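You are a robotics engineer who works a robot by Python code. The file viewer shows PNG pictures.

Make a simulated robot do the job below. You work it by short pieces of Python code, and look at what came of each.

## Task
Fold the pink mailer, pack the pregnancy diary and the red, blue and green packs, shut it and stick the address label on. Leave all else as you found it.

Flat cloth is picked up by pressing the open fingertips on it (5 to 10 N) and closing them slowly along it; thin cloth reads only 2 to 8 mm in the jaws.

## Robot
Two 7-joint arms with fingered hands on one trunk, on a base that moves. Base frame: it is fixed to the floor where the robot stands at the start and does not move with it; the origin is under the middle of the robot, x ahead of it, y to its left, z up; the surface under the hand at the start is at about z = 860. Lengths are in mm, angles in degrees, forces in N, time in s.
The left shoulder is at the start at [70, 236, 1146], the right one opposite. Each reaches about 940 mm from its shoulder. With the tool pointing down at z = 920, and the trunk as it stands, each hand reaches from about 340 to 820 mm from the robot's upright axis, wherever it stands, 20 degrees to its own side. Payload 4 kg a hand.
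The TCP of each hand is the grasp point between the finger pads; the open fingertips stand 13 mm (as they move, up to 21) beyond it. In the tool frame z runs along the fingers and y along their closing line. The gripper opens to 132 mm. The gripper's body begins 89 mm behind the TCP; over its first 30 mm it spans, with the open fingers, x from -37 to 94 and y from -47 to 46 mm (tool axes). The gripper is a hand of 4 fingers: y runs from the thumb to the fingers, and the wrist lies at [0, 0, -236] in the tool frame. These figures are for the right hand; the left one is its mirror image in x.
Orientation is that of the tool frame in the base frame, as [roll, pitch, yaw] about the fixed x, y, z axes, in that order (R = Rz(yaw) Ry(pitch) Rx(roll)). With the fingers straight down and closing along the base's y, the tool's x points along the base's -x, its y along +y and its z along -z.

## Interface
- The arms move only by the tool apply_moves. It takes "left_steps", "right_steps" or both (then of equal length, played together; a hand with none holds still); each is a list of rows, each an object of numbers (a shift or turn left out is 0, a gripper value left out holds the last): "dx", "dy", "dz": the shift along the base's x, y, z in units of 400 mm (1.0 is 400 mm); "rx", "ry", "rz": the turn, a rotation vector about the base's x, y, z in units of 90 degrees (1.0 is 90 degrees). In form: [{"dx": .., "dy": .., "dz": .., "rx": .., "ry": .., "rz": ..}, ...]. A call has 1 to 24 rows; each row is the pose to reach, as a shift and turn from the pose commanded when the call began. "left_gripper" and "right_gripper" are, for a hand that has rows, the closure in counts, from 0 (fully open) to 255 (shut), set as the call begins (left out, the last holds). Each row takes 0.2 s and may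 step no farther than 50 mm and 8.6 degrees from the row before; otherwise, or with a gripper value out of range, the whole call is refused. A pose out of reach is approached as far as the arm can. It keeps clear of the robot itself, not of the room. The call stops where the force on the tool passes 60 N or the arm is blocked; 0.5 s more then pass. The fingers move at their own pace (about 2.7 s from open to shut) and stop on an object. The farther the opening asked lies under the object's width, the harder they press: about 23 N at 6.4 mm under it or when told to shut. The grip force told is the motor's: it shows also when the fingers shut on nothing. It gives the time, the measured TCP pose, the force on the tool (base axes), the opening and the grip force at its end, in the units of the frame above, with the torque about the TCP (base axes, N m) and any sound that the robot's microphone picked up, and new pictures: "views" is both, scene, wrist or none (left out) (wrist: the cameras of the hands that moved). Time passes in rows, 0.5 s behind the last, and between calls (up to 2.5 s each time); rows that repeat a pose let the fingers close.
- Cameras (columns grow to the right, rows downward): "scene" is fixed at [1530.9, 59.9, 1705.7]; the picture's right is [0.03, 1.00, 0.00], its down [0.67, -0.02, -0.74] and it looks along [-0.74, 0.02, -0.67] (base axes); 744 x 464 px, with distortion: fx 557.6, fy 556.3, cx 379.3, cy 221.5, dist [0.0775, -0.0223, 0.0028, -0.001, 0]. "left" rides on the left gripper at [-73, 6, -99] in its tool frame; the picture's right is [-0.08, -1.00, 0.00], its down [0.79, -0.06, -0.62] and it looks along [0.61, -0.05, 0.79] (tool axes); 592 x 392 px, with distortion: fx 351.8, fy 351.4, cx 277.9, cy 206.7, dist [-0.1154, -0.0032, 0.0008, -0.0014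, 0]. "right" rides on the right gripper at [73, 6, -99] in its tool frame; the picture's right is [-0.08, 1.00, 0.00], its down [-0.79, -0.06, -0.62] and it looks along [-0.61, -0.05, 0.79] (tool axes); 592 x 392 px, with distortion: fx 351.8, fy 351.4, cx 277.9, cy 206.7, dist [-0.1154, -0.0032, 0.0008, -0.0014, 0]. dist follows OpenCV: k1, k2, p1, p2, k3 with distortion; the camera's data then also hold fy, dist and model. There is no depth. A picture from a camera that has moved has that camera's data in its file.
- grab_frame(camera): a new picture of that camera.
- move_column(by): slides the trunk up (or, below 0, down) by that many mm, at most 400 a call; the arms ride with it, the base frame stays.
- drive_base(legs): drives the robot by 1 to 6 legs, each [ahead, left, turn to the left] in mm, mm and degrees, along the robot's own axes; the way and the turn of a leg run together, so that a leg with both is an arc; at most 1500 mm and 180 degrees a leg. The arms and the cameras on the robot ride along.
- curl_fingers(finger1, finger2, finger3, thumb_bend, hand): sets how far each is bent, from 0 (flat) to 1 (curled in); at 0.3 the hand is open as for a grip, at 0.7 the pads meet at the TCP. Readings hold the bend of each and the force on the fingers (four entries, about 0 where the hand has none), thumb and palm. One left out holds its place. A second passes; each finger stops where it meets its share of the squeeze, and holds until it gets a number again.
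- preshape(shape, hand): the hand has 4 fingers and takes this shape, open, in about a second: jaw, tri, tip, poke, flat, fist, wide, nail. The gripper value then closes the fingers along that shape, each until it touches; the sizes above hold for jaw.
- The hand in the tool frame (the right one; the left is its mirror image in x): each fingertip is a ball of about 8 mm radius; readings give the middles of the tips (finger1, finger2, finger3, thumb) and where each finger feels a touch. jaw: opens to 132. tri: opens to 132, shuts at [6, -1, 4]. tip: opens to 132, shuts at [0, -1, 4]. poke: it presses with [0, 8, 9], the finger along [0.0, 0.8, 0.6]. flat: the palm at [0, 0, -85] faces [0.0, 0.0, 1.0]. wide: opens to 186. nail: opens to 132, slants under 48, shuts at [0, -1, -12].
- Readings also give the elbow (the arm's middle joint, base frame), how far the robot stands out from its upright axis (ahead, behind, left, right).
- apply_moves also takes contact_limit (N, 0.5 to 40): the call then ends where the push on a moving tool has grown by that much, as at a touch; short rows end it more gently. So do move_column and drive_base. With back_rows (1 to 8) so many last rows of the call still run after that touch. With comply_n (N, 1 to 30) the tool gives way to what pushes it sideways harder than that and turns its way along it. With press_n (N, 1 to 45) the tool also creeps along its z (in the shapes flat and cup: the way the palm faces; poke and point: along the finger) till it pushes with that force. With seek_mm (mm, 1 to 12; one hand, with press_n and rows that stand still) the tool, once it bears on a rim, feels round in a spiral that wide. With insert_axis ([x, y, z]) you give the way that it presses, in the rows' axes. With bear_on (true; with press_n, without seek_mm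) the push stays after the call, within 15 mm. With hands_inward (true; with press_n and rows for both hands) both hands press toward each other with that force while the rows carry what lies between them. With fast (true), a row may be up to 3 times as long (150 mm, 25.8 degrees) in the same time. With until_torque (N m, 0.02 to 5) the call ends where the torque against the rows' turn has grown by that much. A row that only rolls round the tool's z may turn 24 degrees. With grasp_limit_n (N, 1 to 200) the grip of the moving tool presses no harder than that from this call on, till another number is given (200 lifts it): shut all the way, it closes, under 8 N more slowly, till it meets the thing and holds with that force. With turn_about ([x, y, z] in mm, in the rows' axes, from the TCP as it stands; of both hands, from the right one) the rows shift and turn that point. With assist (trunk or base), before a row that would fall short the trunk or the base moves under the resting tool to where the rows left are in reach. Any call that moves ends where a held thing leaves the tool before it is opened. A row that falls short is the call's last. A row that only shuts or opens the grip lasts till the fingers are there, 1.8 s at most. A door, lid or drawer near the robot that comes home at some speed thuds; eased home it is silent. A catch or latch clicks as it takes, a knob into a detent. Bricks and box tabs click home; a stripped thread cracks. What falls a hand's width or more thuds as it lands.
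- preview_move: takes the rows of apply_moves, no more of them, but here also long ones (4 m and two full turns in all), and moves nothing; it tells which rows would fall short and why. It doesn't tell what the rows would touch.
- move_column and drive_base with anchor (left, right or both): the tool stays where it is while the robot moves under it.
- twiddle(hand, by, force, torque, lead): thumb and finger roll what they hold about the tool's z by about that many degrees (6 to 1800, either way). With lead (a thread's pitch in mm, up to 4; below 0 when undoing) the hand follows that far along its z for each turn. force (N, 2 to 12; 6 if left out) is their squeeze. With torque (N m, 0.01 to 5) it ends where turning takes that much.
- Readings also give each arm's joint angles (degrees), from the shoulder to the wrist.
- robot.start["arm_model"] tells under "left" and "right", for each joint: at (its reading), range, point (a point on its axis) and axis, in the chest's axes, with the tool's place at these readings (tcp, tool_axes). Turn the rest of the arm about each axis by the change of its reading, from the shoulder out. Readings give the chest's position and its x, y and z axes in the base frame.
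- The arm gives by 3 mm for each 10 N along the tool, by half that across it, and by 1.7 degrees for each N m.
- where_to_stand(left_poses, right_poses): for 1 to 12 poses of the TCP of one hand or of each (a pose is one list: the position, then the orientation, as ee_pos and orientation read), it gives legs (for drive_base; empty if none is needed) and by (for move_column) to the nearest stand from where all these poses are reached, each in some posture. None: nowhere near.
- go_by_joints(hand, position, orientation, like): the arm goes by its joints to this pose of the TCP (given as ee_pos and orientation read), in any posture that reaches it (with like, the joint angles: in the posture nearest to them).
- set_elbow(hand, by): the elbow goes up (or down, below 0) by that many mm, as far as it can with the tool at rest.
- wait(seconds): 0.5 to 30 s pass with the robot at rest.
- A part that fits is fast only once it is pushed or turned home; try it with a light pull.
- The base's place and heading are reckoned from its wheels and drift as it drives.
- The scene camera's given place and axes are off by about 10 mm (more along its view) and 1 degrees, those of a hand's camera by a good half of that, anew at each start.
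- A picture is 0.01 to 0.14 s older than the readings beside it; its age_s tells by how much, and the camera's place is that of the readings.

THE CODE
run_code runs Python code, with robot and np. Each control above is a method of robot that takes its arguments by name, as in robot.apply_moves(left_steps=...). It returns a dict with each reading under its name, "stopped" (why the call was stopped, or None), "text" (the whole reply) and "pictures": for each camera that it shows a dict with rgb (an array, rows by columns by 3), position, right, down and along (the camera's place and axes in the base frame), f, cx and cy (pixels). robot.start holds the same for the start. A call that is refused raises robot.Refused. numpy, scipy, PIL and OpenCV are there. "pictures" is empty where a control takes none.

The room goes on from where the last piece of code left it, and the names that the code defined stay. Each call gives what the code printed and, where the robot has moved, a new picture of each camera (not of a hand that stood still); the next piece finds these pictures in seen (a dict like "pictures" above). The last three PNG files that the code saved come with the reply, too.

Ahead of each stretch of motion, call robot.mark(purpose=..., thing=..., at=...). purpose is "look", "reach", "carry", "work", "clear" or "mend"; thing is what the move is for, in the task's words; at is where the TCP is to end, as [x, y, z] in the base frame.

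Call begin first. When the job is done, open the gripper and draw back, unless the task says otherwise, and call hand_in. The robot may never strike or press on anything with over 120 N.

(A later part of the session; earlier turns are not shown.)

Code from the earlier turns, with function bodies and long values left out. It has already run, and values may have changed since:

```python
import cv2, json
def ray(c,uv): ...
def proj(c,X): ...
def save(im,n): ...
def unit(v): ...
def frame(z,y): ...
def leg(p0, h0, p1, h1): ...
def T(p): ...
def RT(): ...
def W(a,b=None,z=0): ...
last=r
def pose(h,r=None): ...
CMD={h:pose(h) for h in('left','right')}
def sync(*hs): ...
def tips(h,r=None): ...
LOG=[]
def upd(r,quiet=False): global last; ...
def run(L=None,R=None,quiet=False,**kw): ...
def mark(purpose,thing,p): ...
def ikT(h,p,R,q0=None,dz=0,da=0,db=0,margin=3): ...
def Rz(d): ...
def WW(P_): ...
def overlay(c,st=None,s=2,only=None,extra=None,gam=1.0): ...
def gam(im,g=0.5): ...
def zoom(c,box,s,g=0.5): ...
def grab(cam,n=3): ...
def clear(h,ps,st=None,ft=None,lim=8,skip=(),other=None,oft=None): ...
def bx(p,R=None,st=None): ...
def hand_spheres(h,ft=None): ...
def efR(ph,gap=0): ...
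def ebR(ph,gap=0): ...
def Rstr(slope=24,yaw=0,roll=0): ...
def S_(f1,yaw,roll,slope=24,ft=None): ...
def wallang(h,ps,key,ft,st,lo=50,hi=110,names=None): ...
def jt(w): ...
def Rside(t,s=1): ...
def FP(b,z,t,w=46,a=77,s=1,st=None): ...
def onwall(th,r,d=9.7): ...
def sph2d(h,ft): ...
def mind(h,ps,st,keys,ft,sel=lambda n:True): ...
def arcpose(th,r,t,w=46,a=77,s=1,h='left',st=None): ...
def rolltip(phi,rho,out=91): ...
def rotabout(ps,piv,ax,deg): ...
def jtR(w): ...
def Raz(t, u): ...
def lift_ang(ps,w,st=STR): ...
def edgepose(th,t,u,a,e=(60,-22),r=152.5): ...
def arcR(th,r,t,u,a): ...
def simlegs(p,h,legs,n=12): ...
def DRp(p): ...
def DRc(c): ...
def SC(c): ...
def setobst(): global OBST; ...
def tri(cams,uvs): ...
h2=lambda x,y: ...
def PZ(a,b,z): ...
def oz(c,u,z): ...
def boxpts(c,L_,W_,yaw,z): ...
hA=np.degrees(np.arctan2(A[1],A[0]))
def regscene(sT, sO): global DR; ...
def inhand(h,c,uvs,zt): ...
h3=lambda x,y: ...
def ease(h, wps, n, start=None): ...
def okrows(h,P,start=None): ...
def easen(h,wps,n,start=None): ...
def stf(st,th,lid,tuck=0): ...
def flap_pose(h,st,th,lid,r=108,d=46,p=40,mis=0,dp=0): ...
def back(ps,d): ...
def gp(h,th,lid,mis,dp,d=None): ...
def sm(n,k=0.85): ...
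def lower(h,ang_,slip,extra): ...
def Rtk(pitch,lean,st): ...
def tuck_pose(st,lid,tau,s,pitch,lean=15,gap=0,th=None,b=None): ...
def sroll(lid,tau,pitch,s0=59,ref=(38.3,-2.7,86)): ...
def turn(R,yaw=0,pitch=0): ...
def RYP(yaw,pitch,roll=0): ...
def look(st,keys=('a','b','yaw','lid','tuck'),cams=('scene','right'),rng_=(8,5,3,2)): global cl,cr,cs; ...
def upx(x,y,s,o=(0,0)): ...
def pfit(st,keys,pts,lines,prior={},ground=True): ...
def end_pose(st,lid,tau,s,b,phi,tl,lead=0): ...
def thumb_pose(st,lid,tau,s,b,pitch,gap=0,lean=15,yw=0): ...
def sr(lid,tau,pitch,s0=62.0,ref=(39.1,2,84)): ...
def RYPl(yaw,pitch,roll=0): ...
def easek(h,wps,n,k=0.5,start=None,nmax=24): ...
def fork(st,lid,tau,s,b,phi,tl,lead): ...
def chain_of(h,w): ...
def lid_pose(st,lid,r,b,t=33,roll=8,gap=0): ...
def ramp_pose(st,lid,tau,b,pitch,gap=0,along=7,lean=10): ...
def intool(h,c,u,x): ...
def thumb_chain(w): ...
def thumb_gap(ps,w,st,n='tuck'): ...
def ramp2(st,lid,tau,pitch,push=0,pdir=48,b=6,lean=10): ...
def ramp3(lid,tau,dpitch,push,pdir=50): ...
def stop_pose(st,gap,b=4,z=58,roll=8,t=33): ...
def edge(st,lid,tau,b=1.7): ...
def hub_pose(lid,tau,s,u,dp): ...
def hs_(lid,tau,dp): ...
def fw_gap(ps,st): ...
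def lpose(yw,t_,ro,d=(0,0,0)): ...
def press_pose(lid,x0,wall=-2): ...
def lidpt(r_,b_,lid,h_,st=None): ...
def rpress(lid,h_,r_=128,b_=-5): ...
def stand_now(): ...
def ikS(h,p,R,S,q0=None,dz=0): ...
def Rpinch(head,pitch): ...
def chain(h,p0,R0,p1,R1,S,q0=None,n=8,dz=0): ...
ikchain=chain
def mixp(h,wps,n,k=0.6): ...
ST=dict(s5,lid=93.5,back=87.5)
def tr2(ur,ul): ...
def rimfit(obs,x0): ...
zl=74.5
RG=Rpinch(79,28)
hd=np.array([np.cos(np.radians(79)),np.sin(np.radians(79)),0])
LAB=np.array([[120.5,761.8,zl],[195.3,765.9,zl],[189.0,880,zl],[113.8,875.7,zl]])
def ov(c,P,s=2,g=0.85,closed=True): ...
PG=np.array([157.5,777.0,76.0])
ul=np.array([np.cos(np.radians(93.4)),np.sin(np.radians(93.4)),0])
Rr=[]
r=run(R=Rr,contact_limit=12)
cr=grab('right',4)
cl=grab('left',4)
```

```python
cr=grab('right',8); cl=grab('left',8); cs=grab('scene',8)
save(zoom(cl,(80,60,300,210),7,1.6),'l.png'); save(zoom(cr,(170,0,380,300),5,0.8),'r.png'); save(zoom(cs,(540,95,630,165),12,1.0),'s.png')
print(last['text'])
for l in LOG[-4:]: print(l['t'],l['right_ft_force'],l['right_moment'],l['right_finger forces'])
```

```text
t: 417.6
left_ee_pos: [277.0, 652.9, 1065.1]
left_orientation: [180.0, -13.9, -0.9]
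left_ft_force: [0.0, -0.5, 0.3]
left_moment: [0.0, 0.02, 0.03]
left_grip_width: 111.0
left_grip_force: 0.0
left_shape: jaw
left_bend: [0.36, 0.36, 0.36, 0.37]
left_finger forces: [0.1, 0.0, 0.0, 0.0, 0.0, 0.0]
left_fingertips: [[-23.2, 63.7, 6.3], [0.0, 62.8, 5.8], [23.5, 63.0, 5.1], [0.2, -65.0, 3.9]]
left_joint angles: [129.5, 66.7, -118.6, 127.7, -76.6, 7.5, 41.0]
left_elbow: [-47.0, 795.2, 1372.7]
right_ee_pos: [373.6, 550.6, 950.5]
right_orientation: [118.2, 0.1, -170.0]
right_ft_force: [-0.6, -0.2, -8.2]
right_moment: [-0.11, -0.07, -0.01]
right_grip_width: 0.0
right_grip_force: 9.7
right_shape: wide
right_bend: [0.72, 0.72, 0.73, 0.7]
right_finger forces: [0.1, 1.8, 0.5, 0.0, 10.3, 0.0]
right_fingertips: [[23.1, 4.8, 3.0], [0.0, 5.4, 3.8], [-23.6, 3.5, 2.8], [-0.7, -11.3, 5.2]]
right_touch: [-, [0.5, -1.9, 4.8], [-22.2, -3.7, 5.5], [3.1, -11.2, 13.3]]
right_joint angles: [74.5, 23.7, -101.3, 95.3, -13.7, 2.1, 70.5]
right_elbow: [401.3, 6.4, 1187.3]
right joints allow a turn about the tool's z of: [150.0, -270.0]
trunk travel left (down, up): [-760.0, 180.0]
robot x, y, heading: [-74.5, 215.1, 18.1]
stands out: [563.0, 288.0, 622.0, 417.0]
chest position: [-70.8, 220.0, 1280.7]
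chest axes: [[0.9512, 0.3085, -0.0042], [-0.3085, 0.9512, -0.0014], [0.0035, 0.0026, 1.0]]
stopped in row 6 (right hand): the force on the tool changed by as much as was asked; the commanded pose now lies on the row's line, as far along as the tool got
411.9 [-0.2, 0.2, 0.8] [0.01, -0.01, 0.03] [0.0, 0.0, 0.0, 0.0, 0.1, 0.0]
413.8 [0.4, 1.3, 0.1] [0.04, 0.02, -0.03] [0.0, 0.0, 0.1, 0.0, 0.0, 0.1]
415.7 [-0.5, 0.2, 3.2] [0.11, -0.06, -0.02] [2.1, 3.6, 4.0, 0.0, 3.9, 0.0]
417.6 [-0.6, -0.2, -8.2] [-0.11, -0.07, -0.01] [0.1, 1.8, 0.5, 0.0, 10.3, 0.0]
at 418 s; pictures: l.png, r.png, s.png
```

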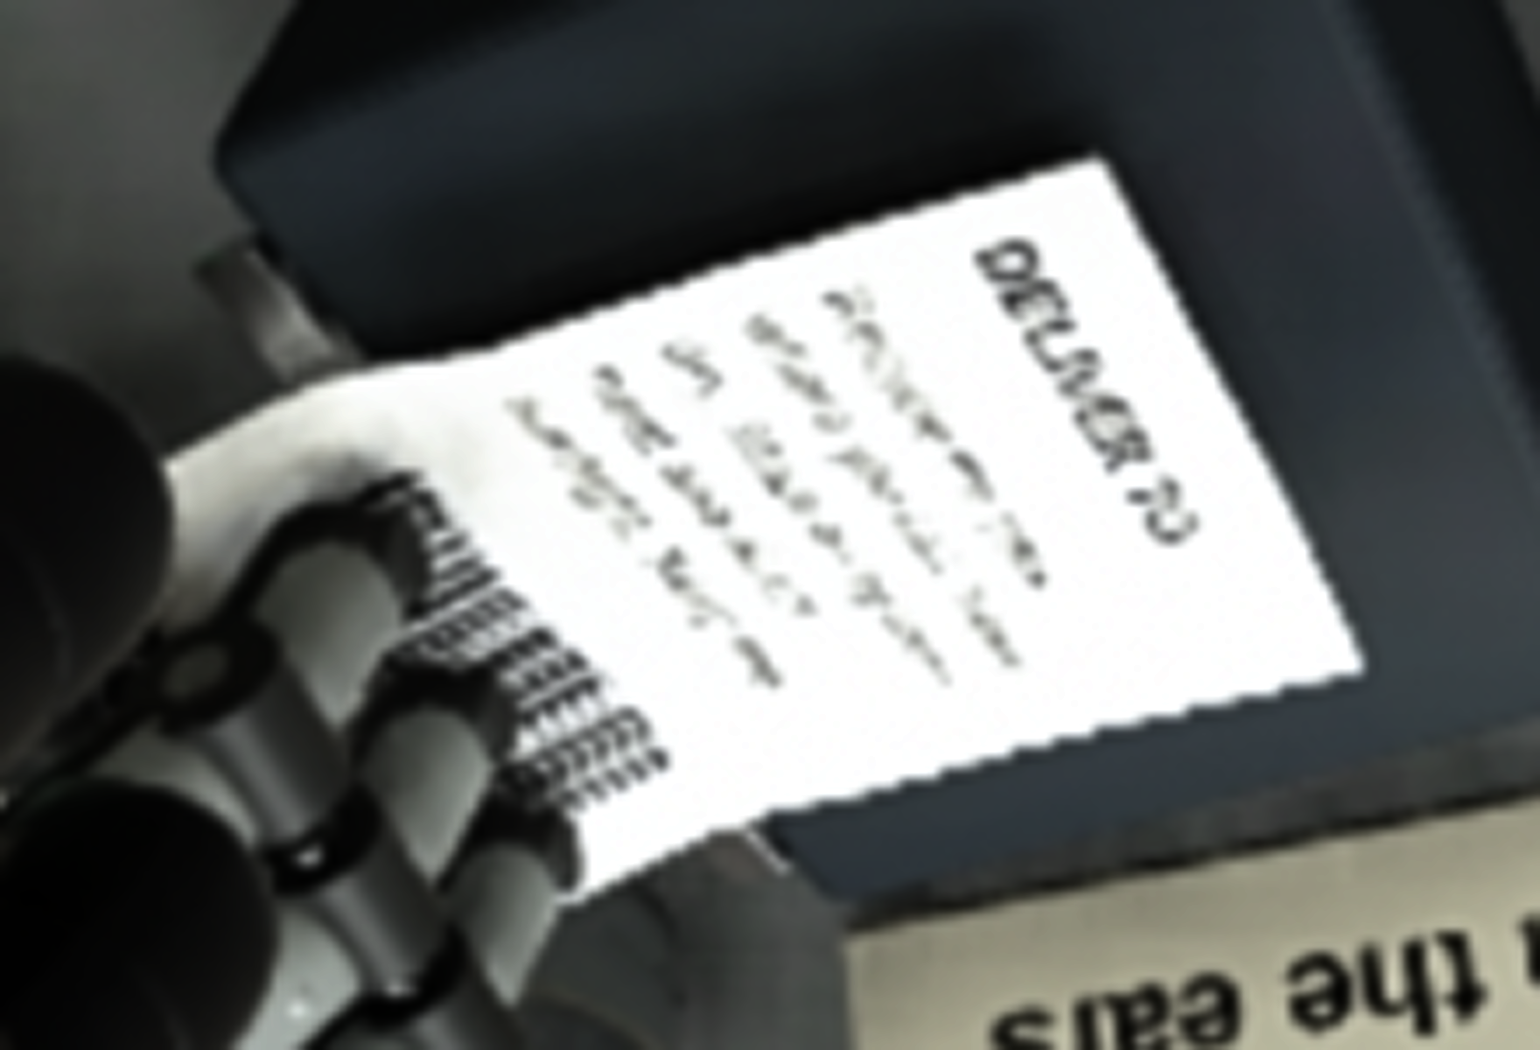

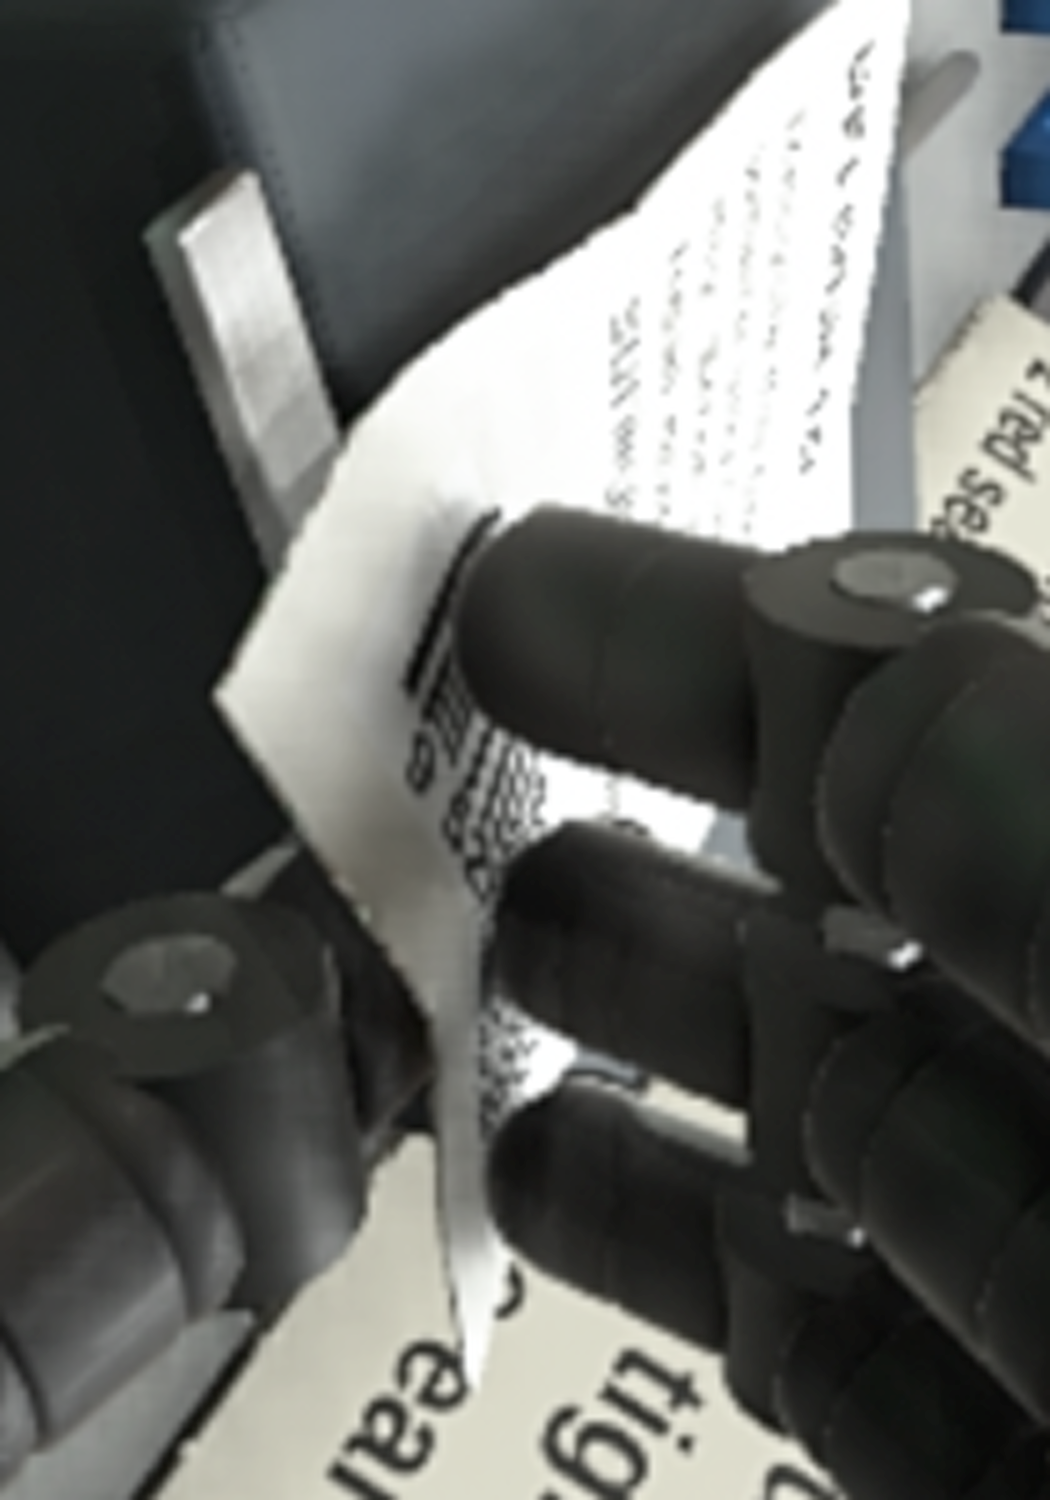

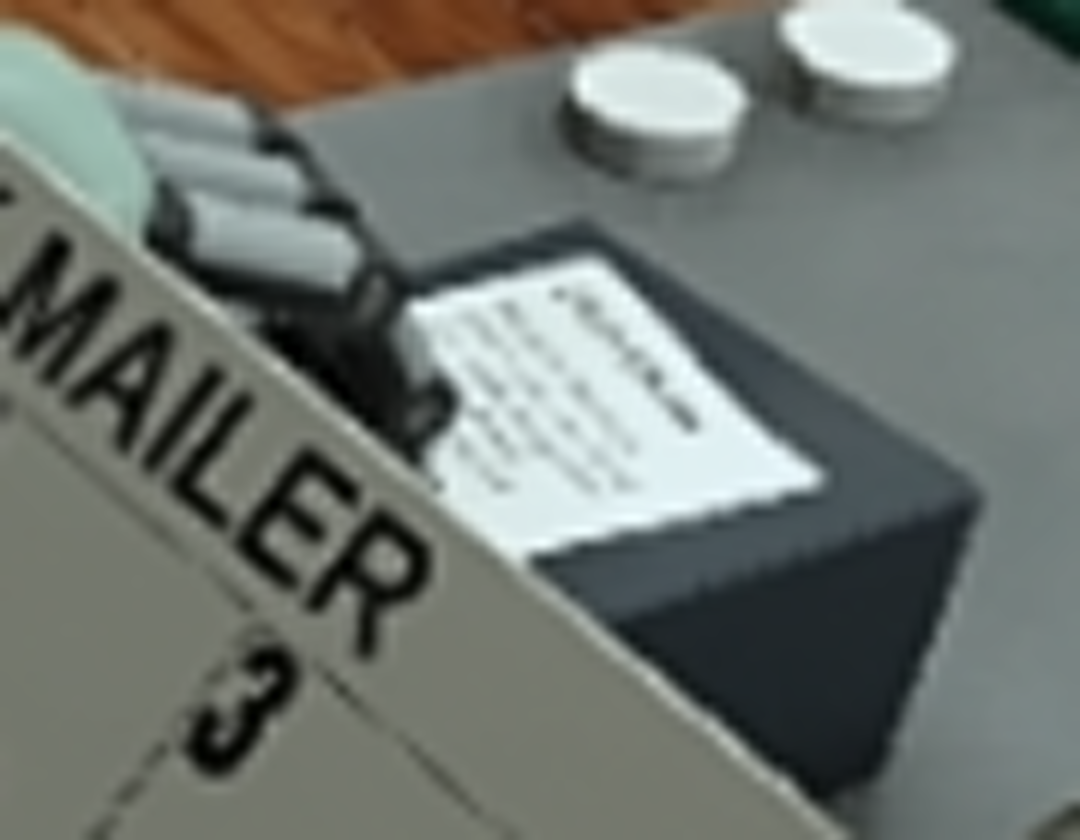

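```python
p0=CMD['right'][0].copy(); print(p0)
Rr=[(p0-ul*8*s+np.array([0,0,-2.0])*s,RG) for s in sm(4,0.5)]
mark('mend','address label: free the thumb tip from the peel bar',Rr[-1][0])
r=run(R=Rr,contact_limit=14)
cr=grab('right',4); cl=grab('left',4)
save(ov(cr,LAB),'r.png'); save(ov(cl,LAB),'l.png'); print(tips('right').round(1),last['right_fingertips'],last.get('right_touch'))
```

```text
[157.1 779.5  90.5]
t=418.9 stopped: None {'right_touch': [[19.5, -1.2, 5.7], [1.3, 0.9, 4.6], [-22.5, -2.6, 4.1], [-1.1, -0.4, 3.6]], "right joints allow a turn about the tool's z of": [150.0, -270.0]}
  L p [103.5 909.8 205. ] z [0.22, -0.09, -0.97] y [-0.37, -0.93, 0.0] F [-0.4  1.  -0.2] w 111.0 g 0.1 ff [0.0, 0.0, 0.0, 0.1, 0.1, 0.0] q [129, 67, -119, 128, -76, 8, 41]
  R p [158.1 769.5  91.8] z [0.17, 0.87, -0.46] y [0.09, 0.46, 0.89] F [0.2 0.6 0.7] w 0.0 g 9.7 ff [0.5, 5.7, 1.9, 0.0, 6.5, 0.0] q [74, 25, -101, 96, -13, 3, 70]
[[136.8 779.1  94.3]
 [159.1 776.3  95.6]
 [182.1 769.   93.5]
 [158.1 768.6  84.6]] [[22.8, 4.6, 3.5], [0.3, 6.5, 4.3], [-23.6, 3.5, 2.8], [-0.2, -6.8, 2.5]] [[19.5, -1.2, 5.7], [1.3, 0.9, 4.6], [-22.5, -2.6, 4.1], [-1.1, -0.4, 3.6]]
at 419 s; pictures: scene, right, r.png, l.png
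```

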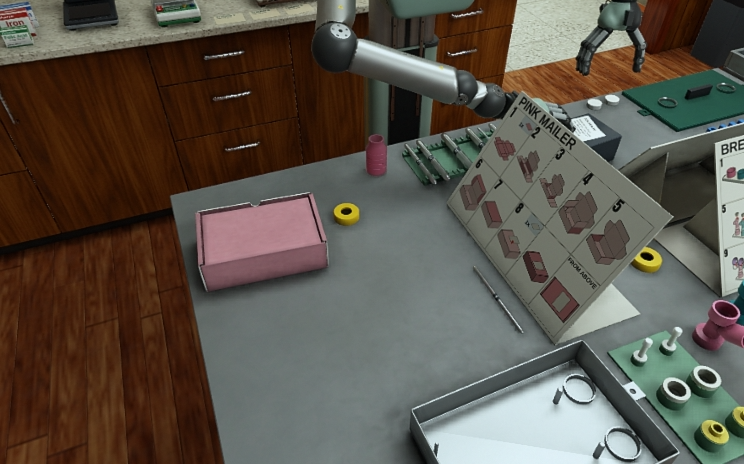

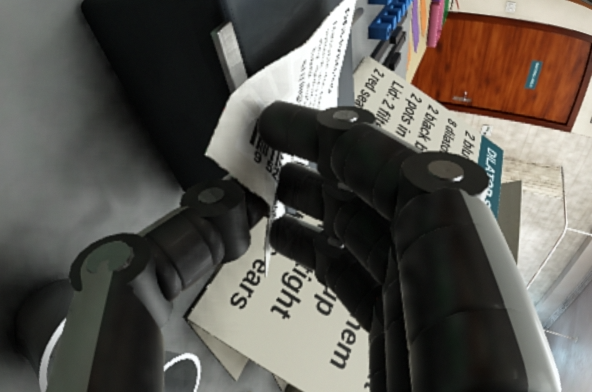

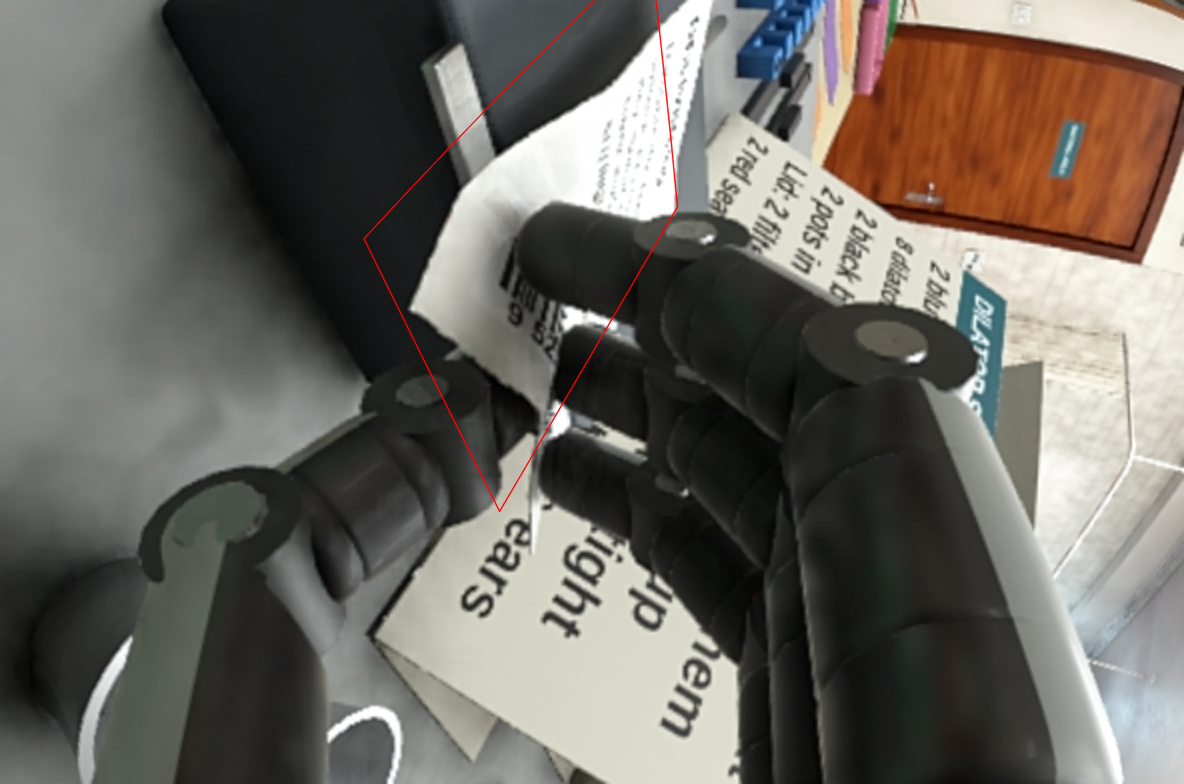

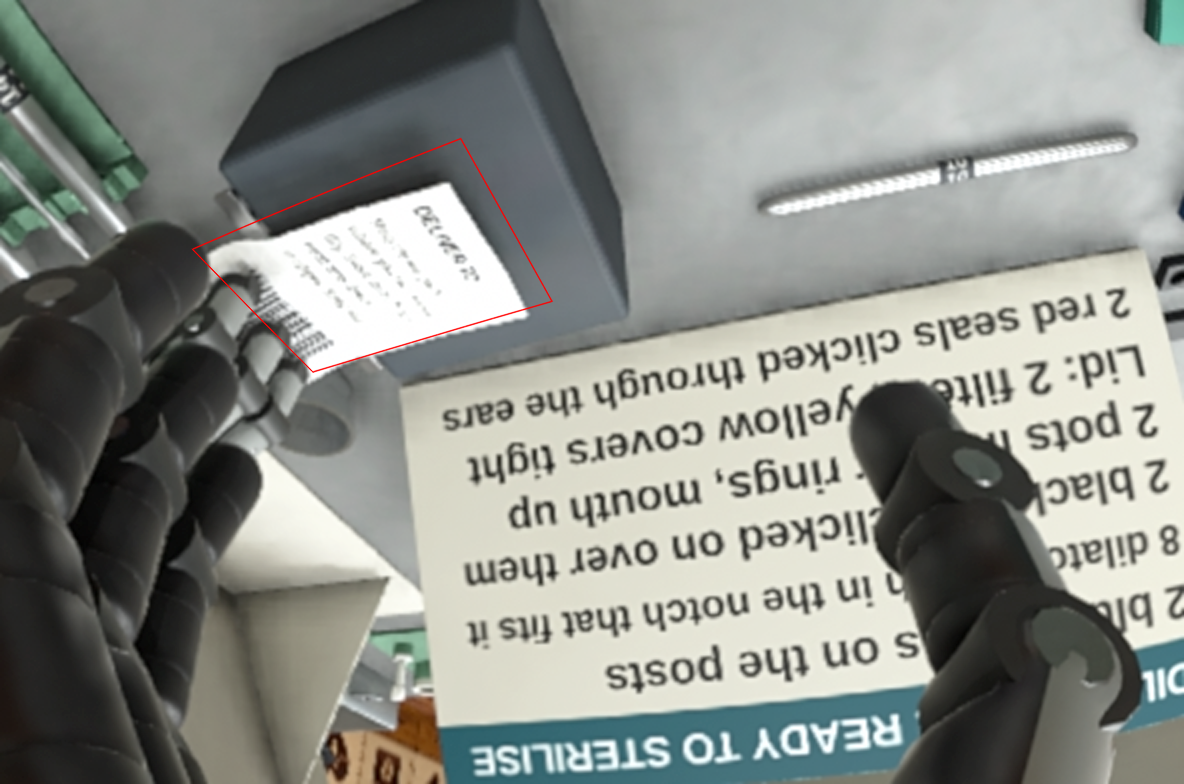

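```python
p0=CMD['right'][0].copy(); RC=Rpinch(72,30)
Rr=easek('right',[(p0+[-3,-8,50],RG),(np.array([105,695,210.]),RC)],12,0.9)
qr=None
for ps in Rr[::3]+Rr[-1:]:
    qr,e,_,pt=ikT('right',*ps,q0=qr); print(ps[0].round(0),np.round(qr).astype(int).tolist(),clear('right',ps,ST,lim=25,other=CMD['left']))
mark('carry','address label',Rr[-1][0])
r=run(R=Rr)
cr=grab('right',4); cl=grab('left',4); cs=grab('scene',6)
save(zoom(cr,(0,0,592,392),2,0.9),'r.png'); save(zoom(cl,(0,0,592,392),2,0.9),'l.png'); save(zoom(cs,(460,0,660,160),6,1.0),'s.png'); print(last['right_fingertips'],last.get('right_touch'))
```

```text
[157. 771.  90.] [74, 24, -101, 95, -14, 3, 70] disp/f1.tip:15.4 disp/thumb.tip:16.5 disp/f2.tip:18.0 board/box:21.2 disp/f3.tip:21.6 disp/thumb:21.6 disp/f1:23.5
[156. 766. 122.] [77, 26, -100, 98, -16, 3, 73] board/box:18.0
[130. 730. 174.] [82, 35, -97, 112, -20, -4, 80] 
[108. 699. 206.] [85, 41, -96, 121, -23, -8, 86] 
[105. 695. 210.] [86, 42, -96, 122, -24, -8, 86] 
t=421.6 stopped: None {'right_touch': [None, [-0.3, 0.4, 4.8], None, [0.6, 0.8, 3.6]], "right joints allow a turn about the tool's z of": [90.0, -270.0]}
  L p [103.4 909.4 205.4] z [0.22, -0.09, -0.97] y [-0.37, -0.93, 0.0] F [-0.5  0.1  0.3] w 111.0 g 0.1 ff [0.0, 0.1, 0.1, 0.1, 0.0, 0.0] q [130, 67, -119, 128, -77, 8, 41]
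  R p [103.8 693.4 212.8] z [0.26, 0.83, -0.5] y [0.15, 0.47, 0.87] F [-0.3 -0.3 -0.3] w 0.0 g 10.2 ff [0.0, 5.7, 0.2, 0.1, 6.4, 0.1] q [86, 43, -95, 123, -24, -8, 86]
[[23.1, 3.1, 2.8], [0.3, 6.5, 4.3], [-23.0, 1.7, 2.8], [-0.2, -6.8, 2.5]] [None, [-0.3, 0.4, 4.8], None, [0.6, 0.8, 3.6]]
at 422 s; pictures: scene, right, r.png, l.png, s.png
```

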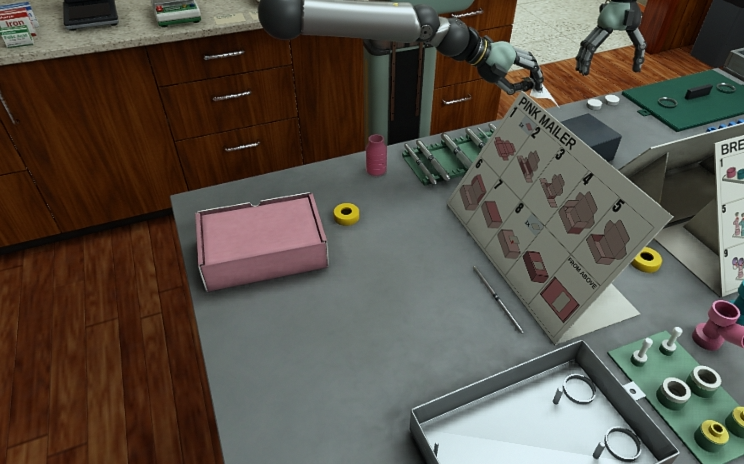

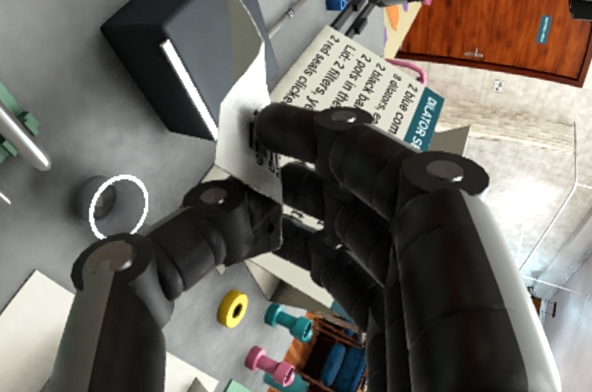

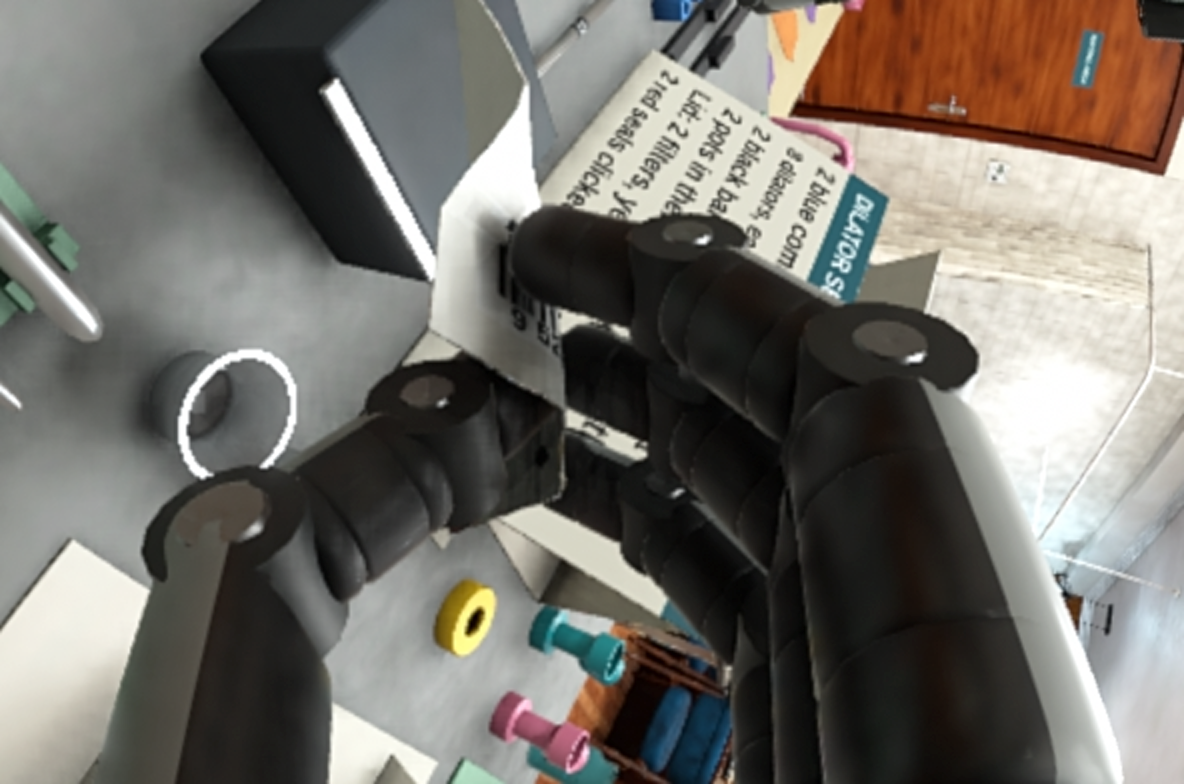

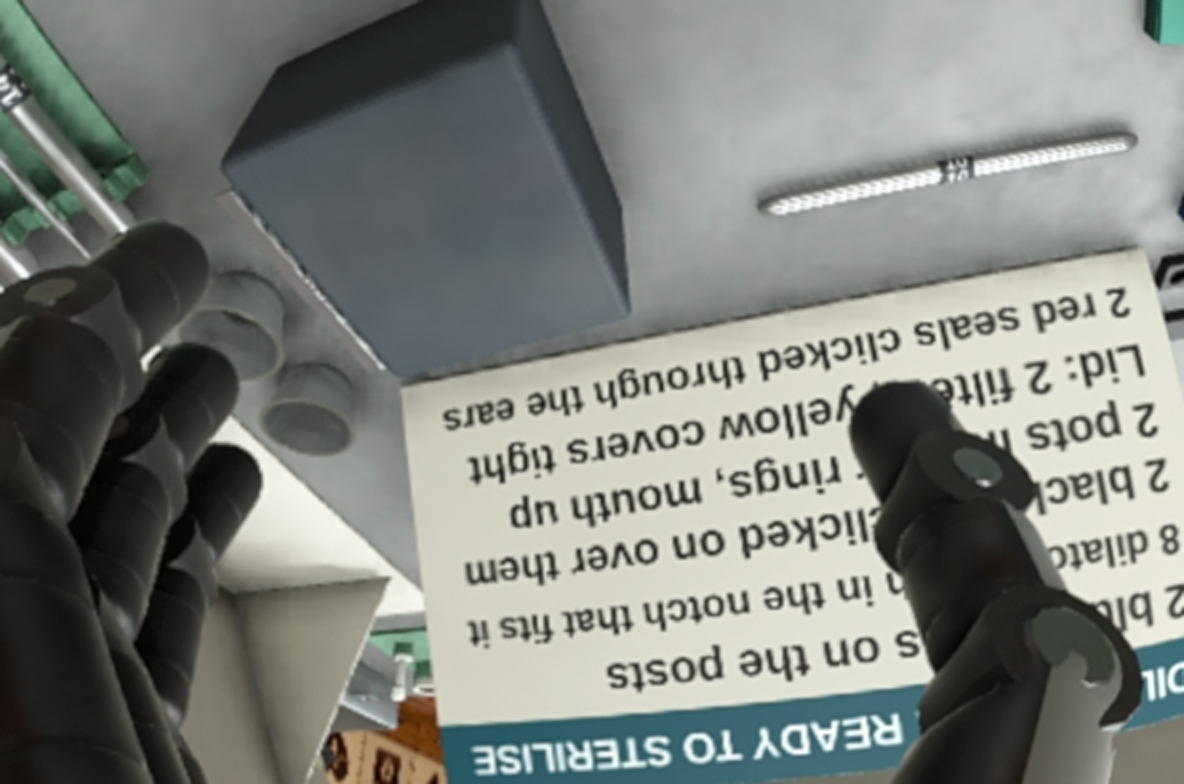

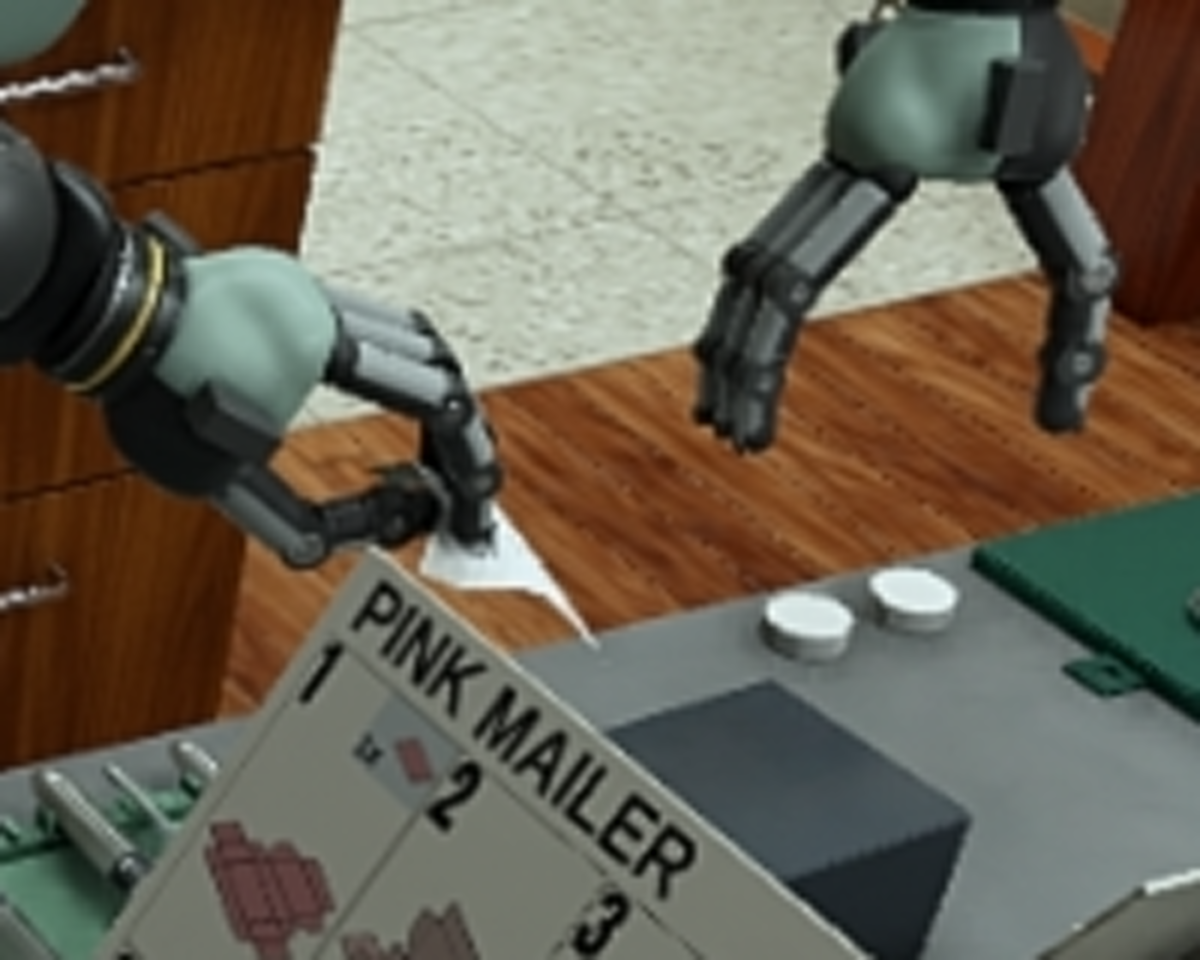

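```python
p,R=pose('right'); pin=p+R@np.array([0,0,4.])
c0=T(cs['position'])
for u in[(597,648),(420,572)]:
    d=unit(RT().T@ray(cs,upx(*u,6,(460,0)))[0]); t0=(pin-c0)@d; q=c0+d*t0; print('closest',(q-pin).round(0))
    for Lg in((105,) if u[0]>500 else (42,)):
        dd=np.sqrt(max(0,Lg**2-np.sum((q-pin)**2))); print([(c0+d*(t0+s*dd)).round(0).tolist() for s in(-1,1)])
print('pinch px',((proj(cs,WW(pin[None]))[0]-[460,0]+0.5)*6).round(0))
a0,b0,h0=stand_now(); Yb=Rz(ST['yaw'])
t_=np.radians(25); RLd=Yb@frame([np.sin(t_),0,-np.cos(t_)],[-np.cos(t_),0,-np.sin(t_)])
pL=bx([118,-19,87])-RLd@np.array([0,38,5]); pL2=bx([30,-19,87])-RLd@np.array([0,38,5])
pR=bx([38,-19,101]); RR=Rpinch(ST['yaw']-14.4,27)
for S in[(-400,150,-15),(-440,170,-15),(-470,170,-15),(-440,120,-10),(-480,100,-3),(-440,220,-22),(-470,240,-25)]:
    Q=Rz(S[2]-h0); tr=lambda x:Q@(x-[a0,b0,0])+[S[0],S[1],0]
    q,ep,er,pts=ikchain('right',tr(p),Q@R,pR,RR,S)
    q2,ep2,_,_=ikS('right',pR+Yb@[-60,0,10],RR,S,q0=q)
    ql,epl,erl,ptl=ikchain('left',tr(CMD['left'][0]),Q@CMD['left'][1],pL,RLd,S)
    ql2,e2,_,_=ikS('left',pL2,RLd,S,q0=ql)
    print(S,'R',np.round(q).astype(int).tolist(),round(ep,1),np.round(q2).astype(int).tolist(),round(ep2,1),'| L',np.round(ql).astype(int).tolist(),round(epl,1),np.round(ql2).astype(int).tolist(),'| label at',tr(p+[5,55,0]).round(0))
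```

```text
closest [ 60.  35. -35.]
[[210.0, 689.0, 210.0], [121.0, 774.0, 142.0]]
closest [  5. -11. -21.]
[[133.0, 666.0, 206.0], [87.0, 705.0, 174.0]]
pinch px [448. 512.]
(-400, 150, -15) R [67, 22, -104, 114, 3, -97, 102] 0.0 [69, 22, -108, 124, 3, -106, 107] 0.0 | L [107, 0, -124, 75, -58, 0, -4] 0.1 [110, 2, -120, 94, -64, -7, 10] | label at [105. 166. 213.]
(-440, 170, -15) R [65, 24, -97, 109, -4, -91, 103] 0.0 [66, 25, -101, 119, -4, -99, 106] 0.1 | L [104, -6, -127, 60, -56, 7, -11] 0.2 [108, -1, -122, 83, -61, -3, 3] | label at [ 65. 186. 213.]
(-470, 170, -15) R [64, 22, -93, 103, -10, -87, 106] 0.0 [63, 24, -95, 114, -10, -96, 107] 0.1 | L [102, -8, -130, 50, -55, 11, -15] 0.0 [107, -1, -123, 77, -60, -1, -2] | label at [ 35. 186. 213.]
(-440, 120, -10) R [63, 22, -95, 109, -7, -97, 106] 0.0 [62, 22, -98, 118, -7, -106, 109] 0.0 | L [105, -5, -126, 64, -55, 5, -13] 0.1 [109, 0, -122, 87, -60, -4, 0] | label at [ 62. 180. 213.]
(-480, 100, -3) R [60, 25, -88, 105, -11, -97, 108] 0.1 [59, 26, -90, 115, -11, -106, 110] 0.0 | L [100, -18, -132, 41, -52, 17, -23] 0.1 [107, -7, -122, 73, -56, 1, -11] | label at [ 10. 221. 213.]
(-440, 220, -22) R [67, 23, -97, 106, -5, -83, 101] 0.0 [68, 26, -102, 117, -4, -91, 104] 0.1 | L [104, -4, -128, 58, -58, 7, -8] 0.2 [108, 0, -123, 81, -63, -2, 6] | label at [ 63. 174. 213.]
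(-470, 240, -25) R [67, 19, -95, 98, -10, -76, 103] 0.0 [67, 23, -97, 111, -9, -84, 104] 0.1 | L [101, -5, -131, 48, -57, 12, -12] 0.0 [106, 1, -124, 74, -62, 0, 2] | label at [ 30. 168. 213.]
at 422 s; pictures: none, as the robot has not moved
```

```python
x,y,h_=last['robot x, y, heading']
def sweep(S):
    lg=leg((x,y),h_,W([S[0],S[1],0])[:2],hA+S[2]); out=[]
    for f_ in np.linspace(0,1,21):
        t=np.radians(lg[2]*f_); V=np.eye(2) if abs(t)<1e-9 else np.array([[np.sin(t),-(1-np.cos(t))],[1-np.cos(t),np.sin(t)]])/t
        d=Rz(h0)[:2,:2]@V@(np.array(lg[:2])*f_); Q=Rz(lg[2]*f_); tr=lambda x_:Q@(x_-[a0,b0,0])+[a0+d[0],b0+d[1],0]
        o=[]
        for h in('left','right'):
            nm,C_,r_=hand_spheres(h); X=np.array([tr(v) for v in CMD[h][0]+C_@CMD[h][1].T])
            # distance to the board's near edge
            e0,e1=np.array([196,439,0.]),np.array([196,591,265.]); u=np.clip((X-e0)@(e1-e0)/((e1-e0)@(e1-e0)),0,1); o.append((np.linalg.norm(X-e0-u[:,None]*(e1-e0),axis=1)-r_).min())
        out.append(o+[a0+d[0]])
    out=np.array(out); return lg,out[:,:2].min(0).round(0),out[:,2].max().round(0)
for S in[(-440,220,-22),(-455,225,-22),(-470,240,-25)]: print(S,sweep(S))
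```

```text
(-440, 220, -22) ([31.3, -412.4, -19.02], array([20., 57.]), np.float64(-381.0))
(-455, 225, -22) ([15.5, -410.8, -19.02], array([30., 60.]), np.float64(-382.0))
(-470, 240, -25) ([8.0, -399.9, -22.02], array([32., 61.]), np.float64(-382.0))
at 422 s; pictures: none, as the robot has not moved
```

```python
S=(-455,222,-22); lg=sweep(S)[0]
Q=Rz(S[2]-h0); mark('carry','address label',Q@(CMD['right'][0]-[a0,b0,0])+[S[0],S[1],0])
r=upd(robot.drive_base(legs=[lg])); sync(); print(stand_now())
cs=grab('scene',6); cr=grab('right',4); cl=grab('left',4)
save(overlay(cr,ST,s=2,gam=0.85,only=['front','lid','topL','topR']),'r.png'); save(overlay(cl,ST,s=2,gam=0.85,only=['front','lid','topL','topR']),'l.png'); save(zoom(cs,(160,40,420,300),4,1.0),'s.png'); print(last['right_fingertips'],last.get('right_touch'))
```

```text
t=424.6 stopped: None {'right_touch': [None, [0.1, 1.2, 4.3], None, [-0.4, 1.0, 4.2]]}
  L p [ 99.3 336.3 204.9] z [0.18, -0.16, -0.97] y [-0.66, -0.75, -0.0] F [-0.4 -0.8 -0.7] w 111.0 g 0.1 ff [0.0, 0.0, 0.0, 0.1, 0.1, 0.0] q [130, 67, -119, 128, -77, 8, 41]
  R p [ 28.6 131.3 213. ] z [0.53, 0.69, -0.5] y [0.3, 0.39, 0.87] F [0.3 0.1 0. ] w 0.0 g 10.3 ff [0.0, 5.9, 0.2, 0.0, 6.1, 0.0] q [87, 42, -96, 124, -23, -8, 87]
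(np.float64(-452.903677861834), np.float64(233.95735657301793), np.float64(-22.479999999999993))
[[23.1, 3.1, 2.8], [0.3, 6.5, 4.3], [-23.0, 1.7, 2.8], [-0.2, -7.7, 4.2]] [None, [0.1, 1.2, 4.3], None, [-0.4, 1.0, 4.2]]
at 425 s; pictures: scene, right, left, r.png, l.png, s.png
```

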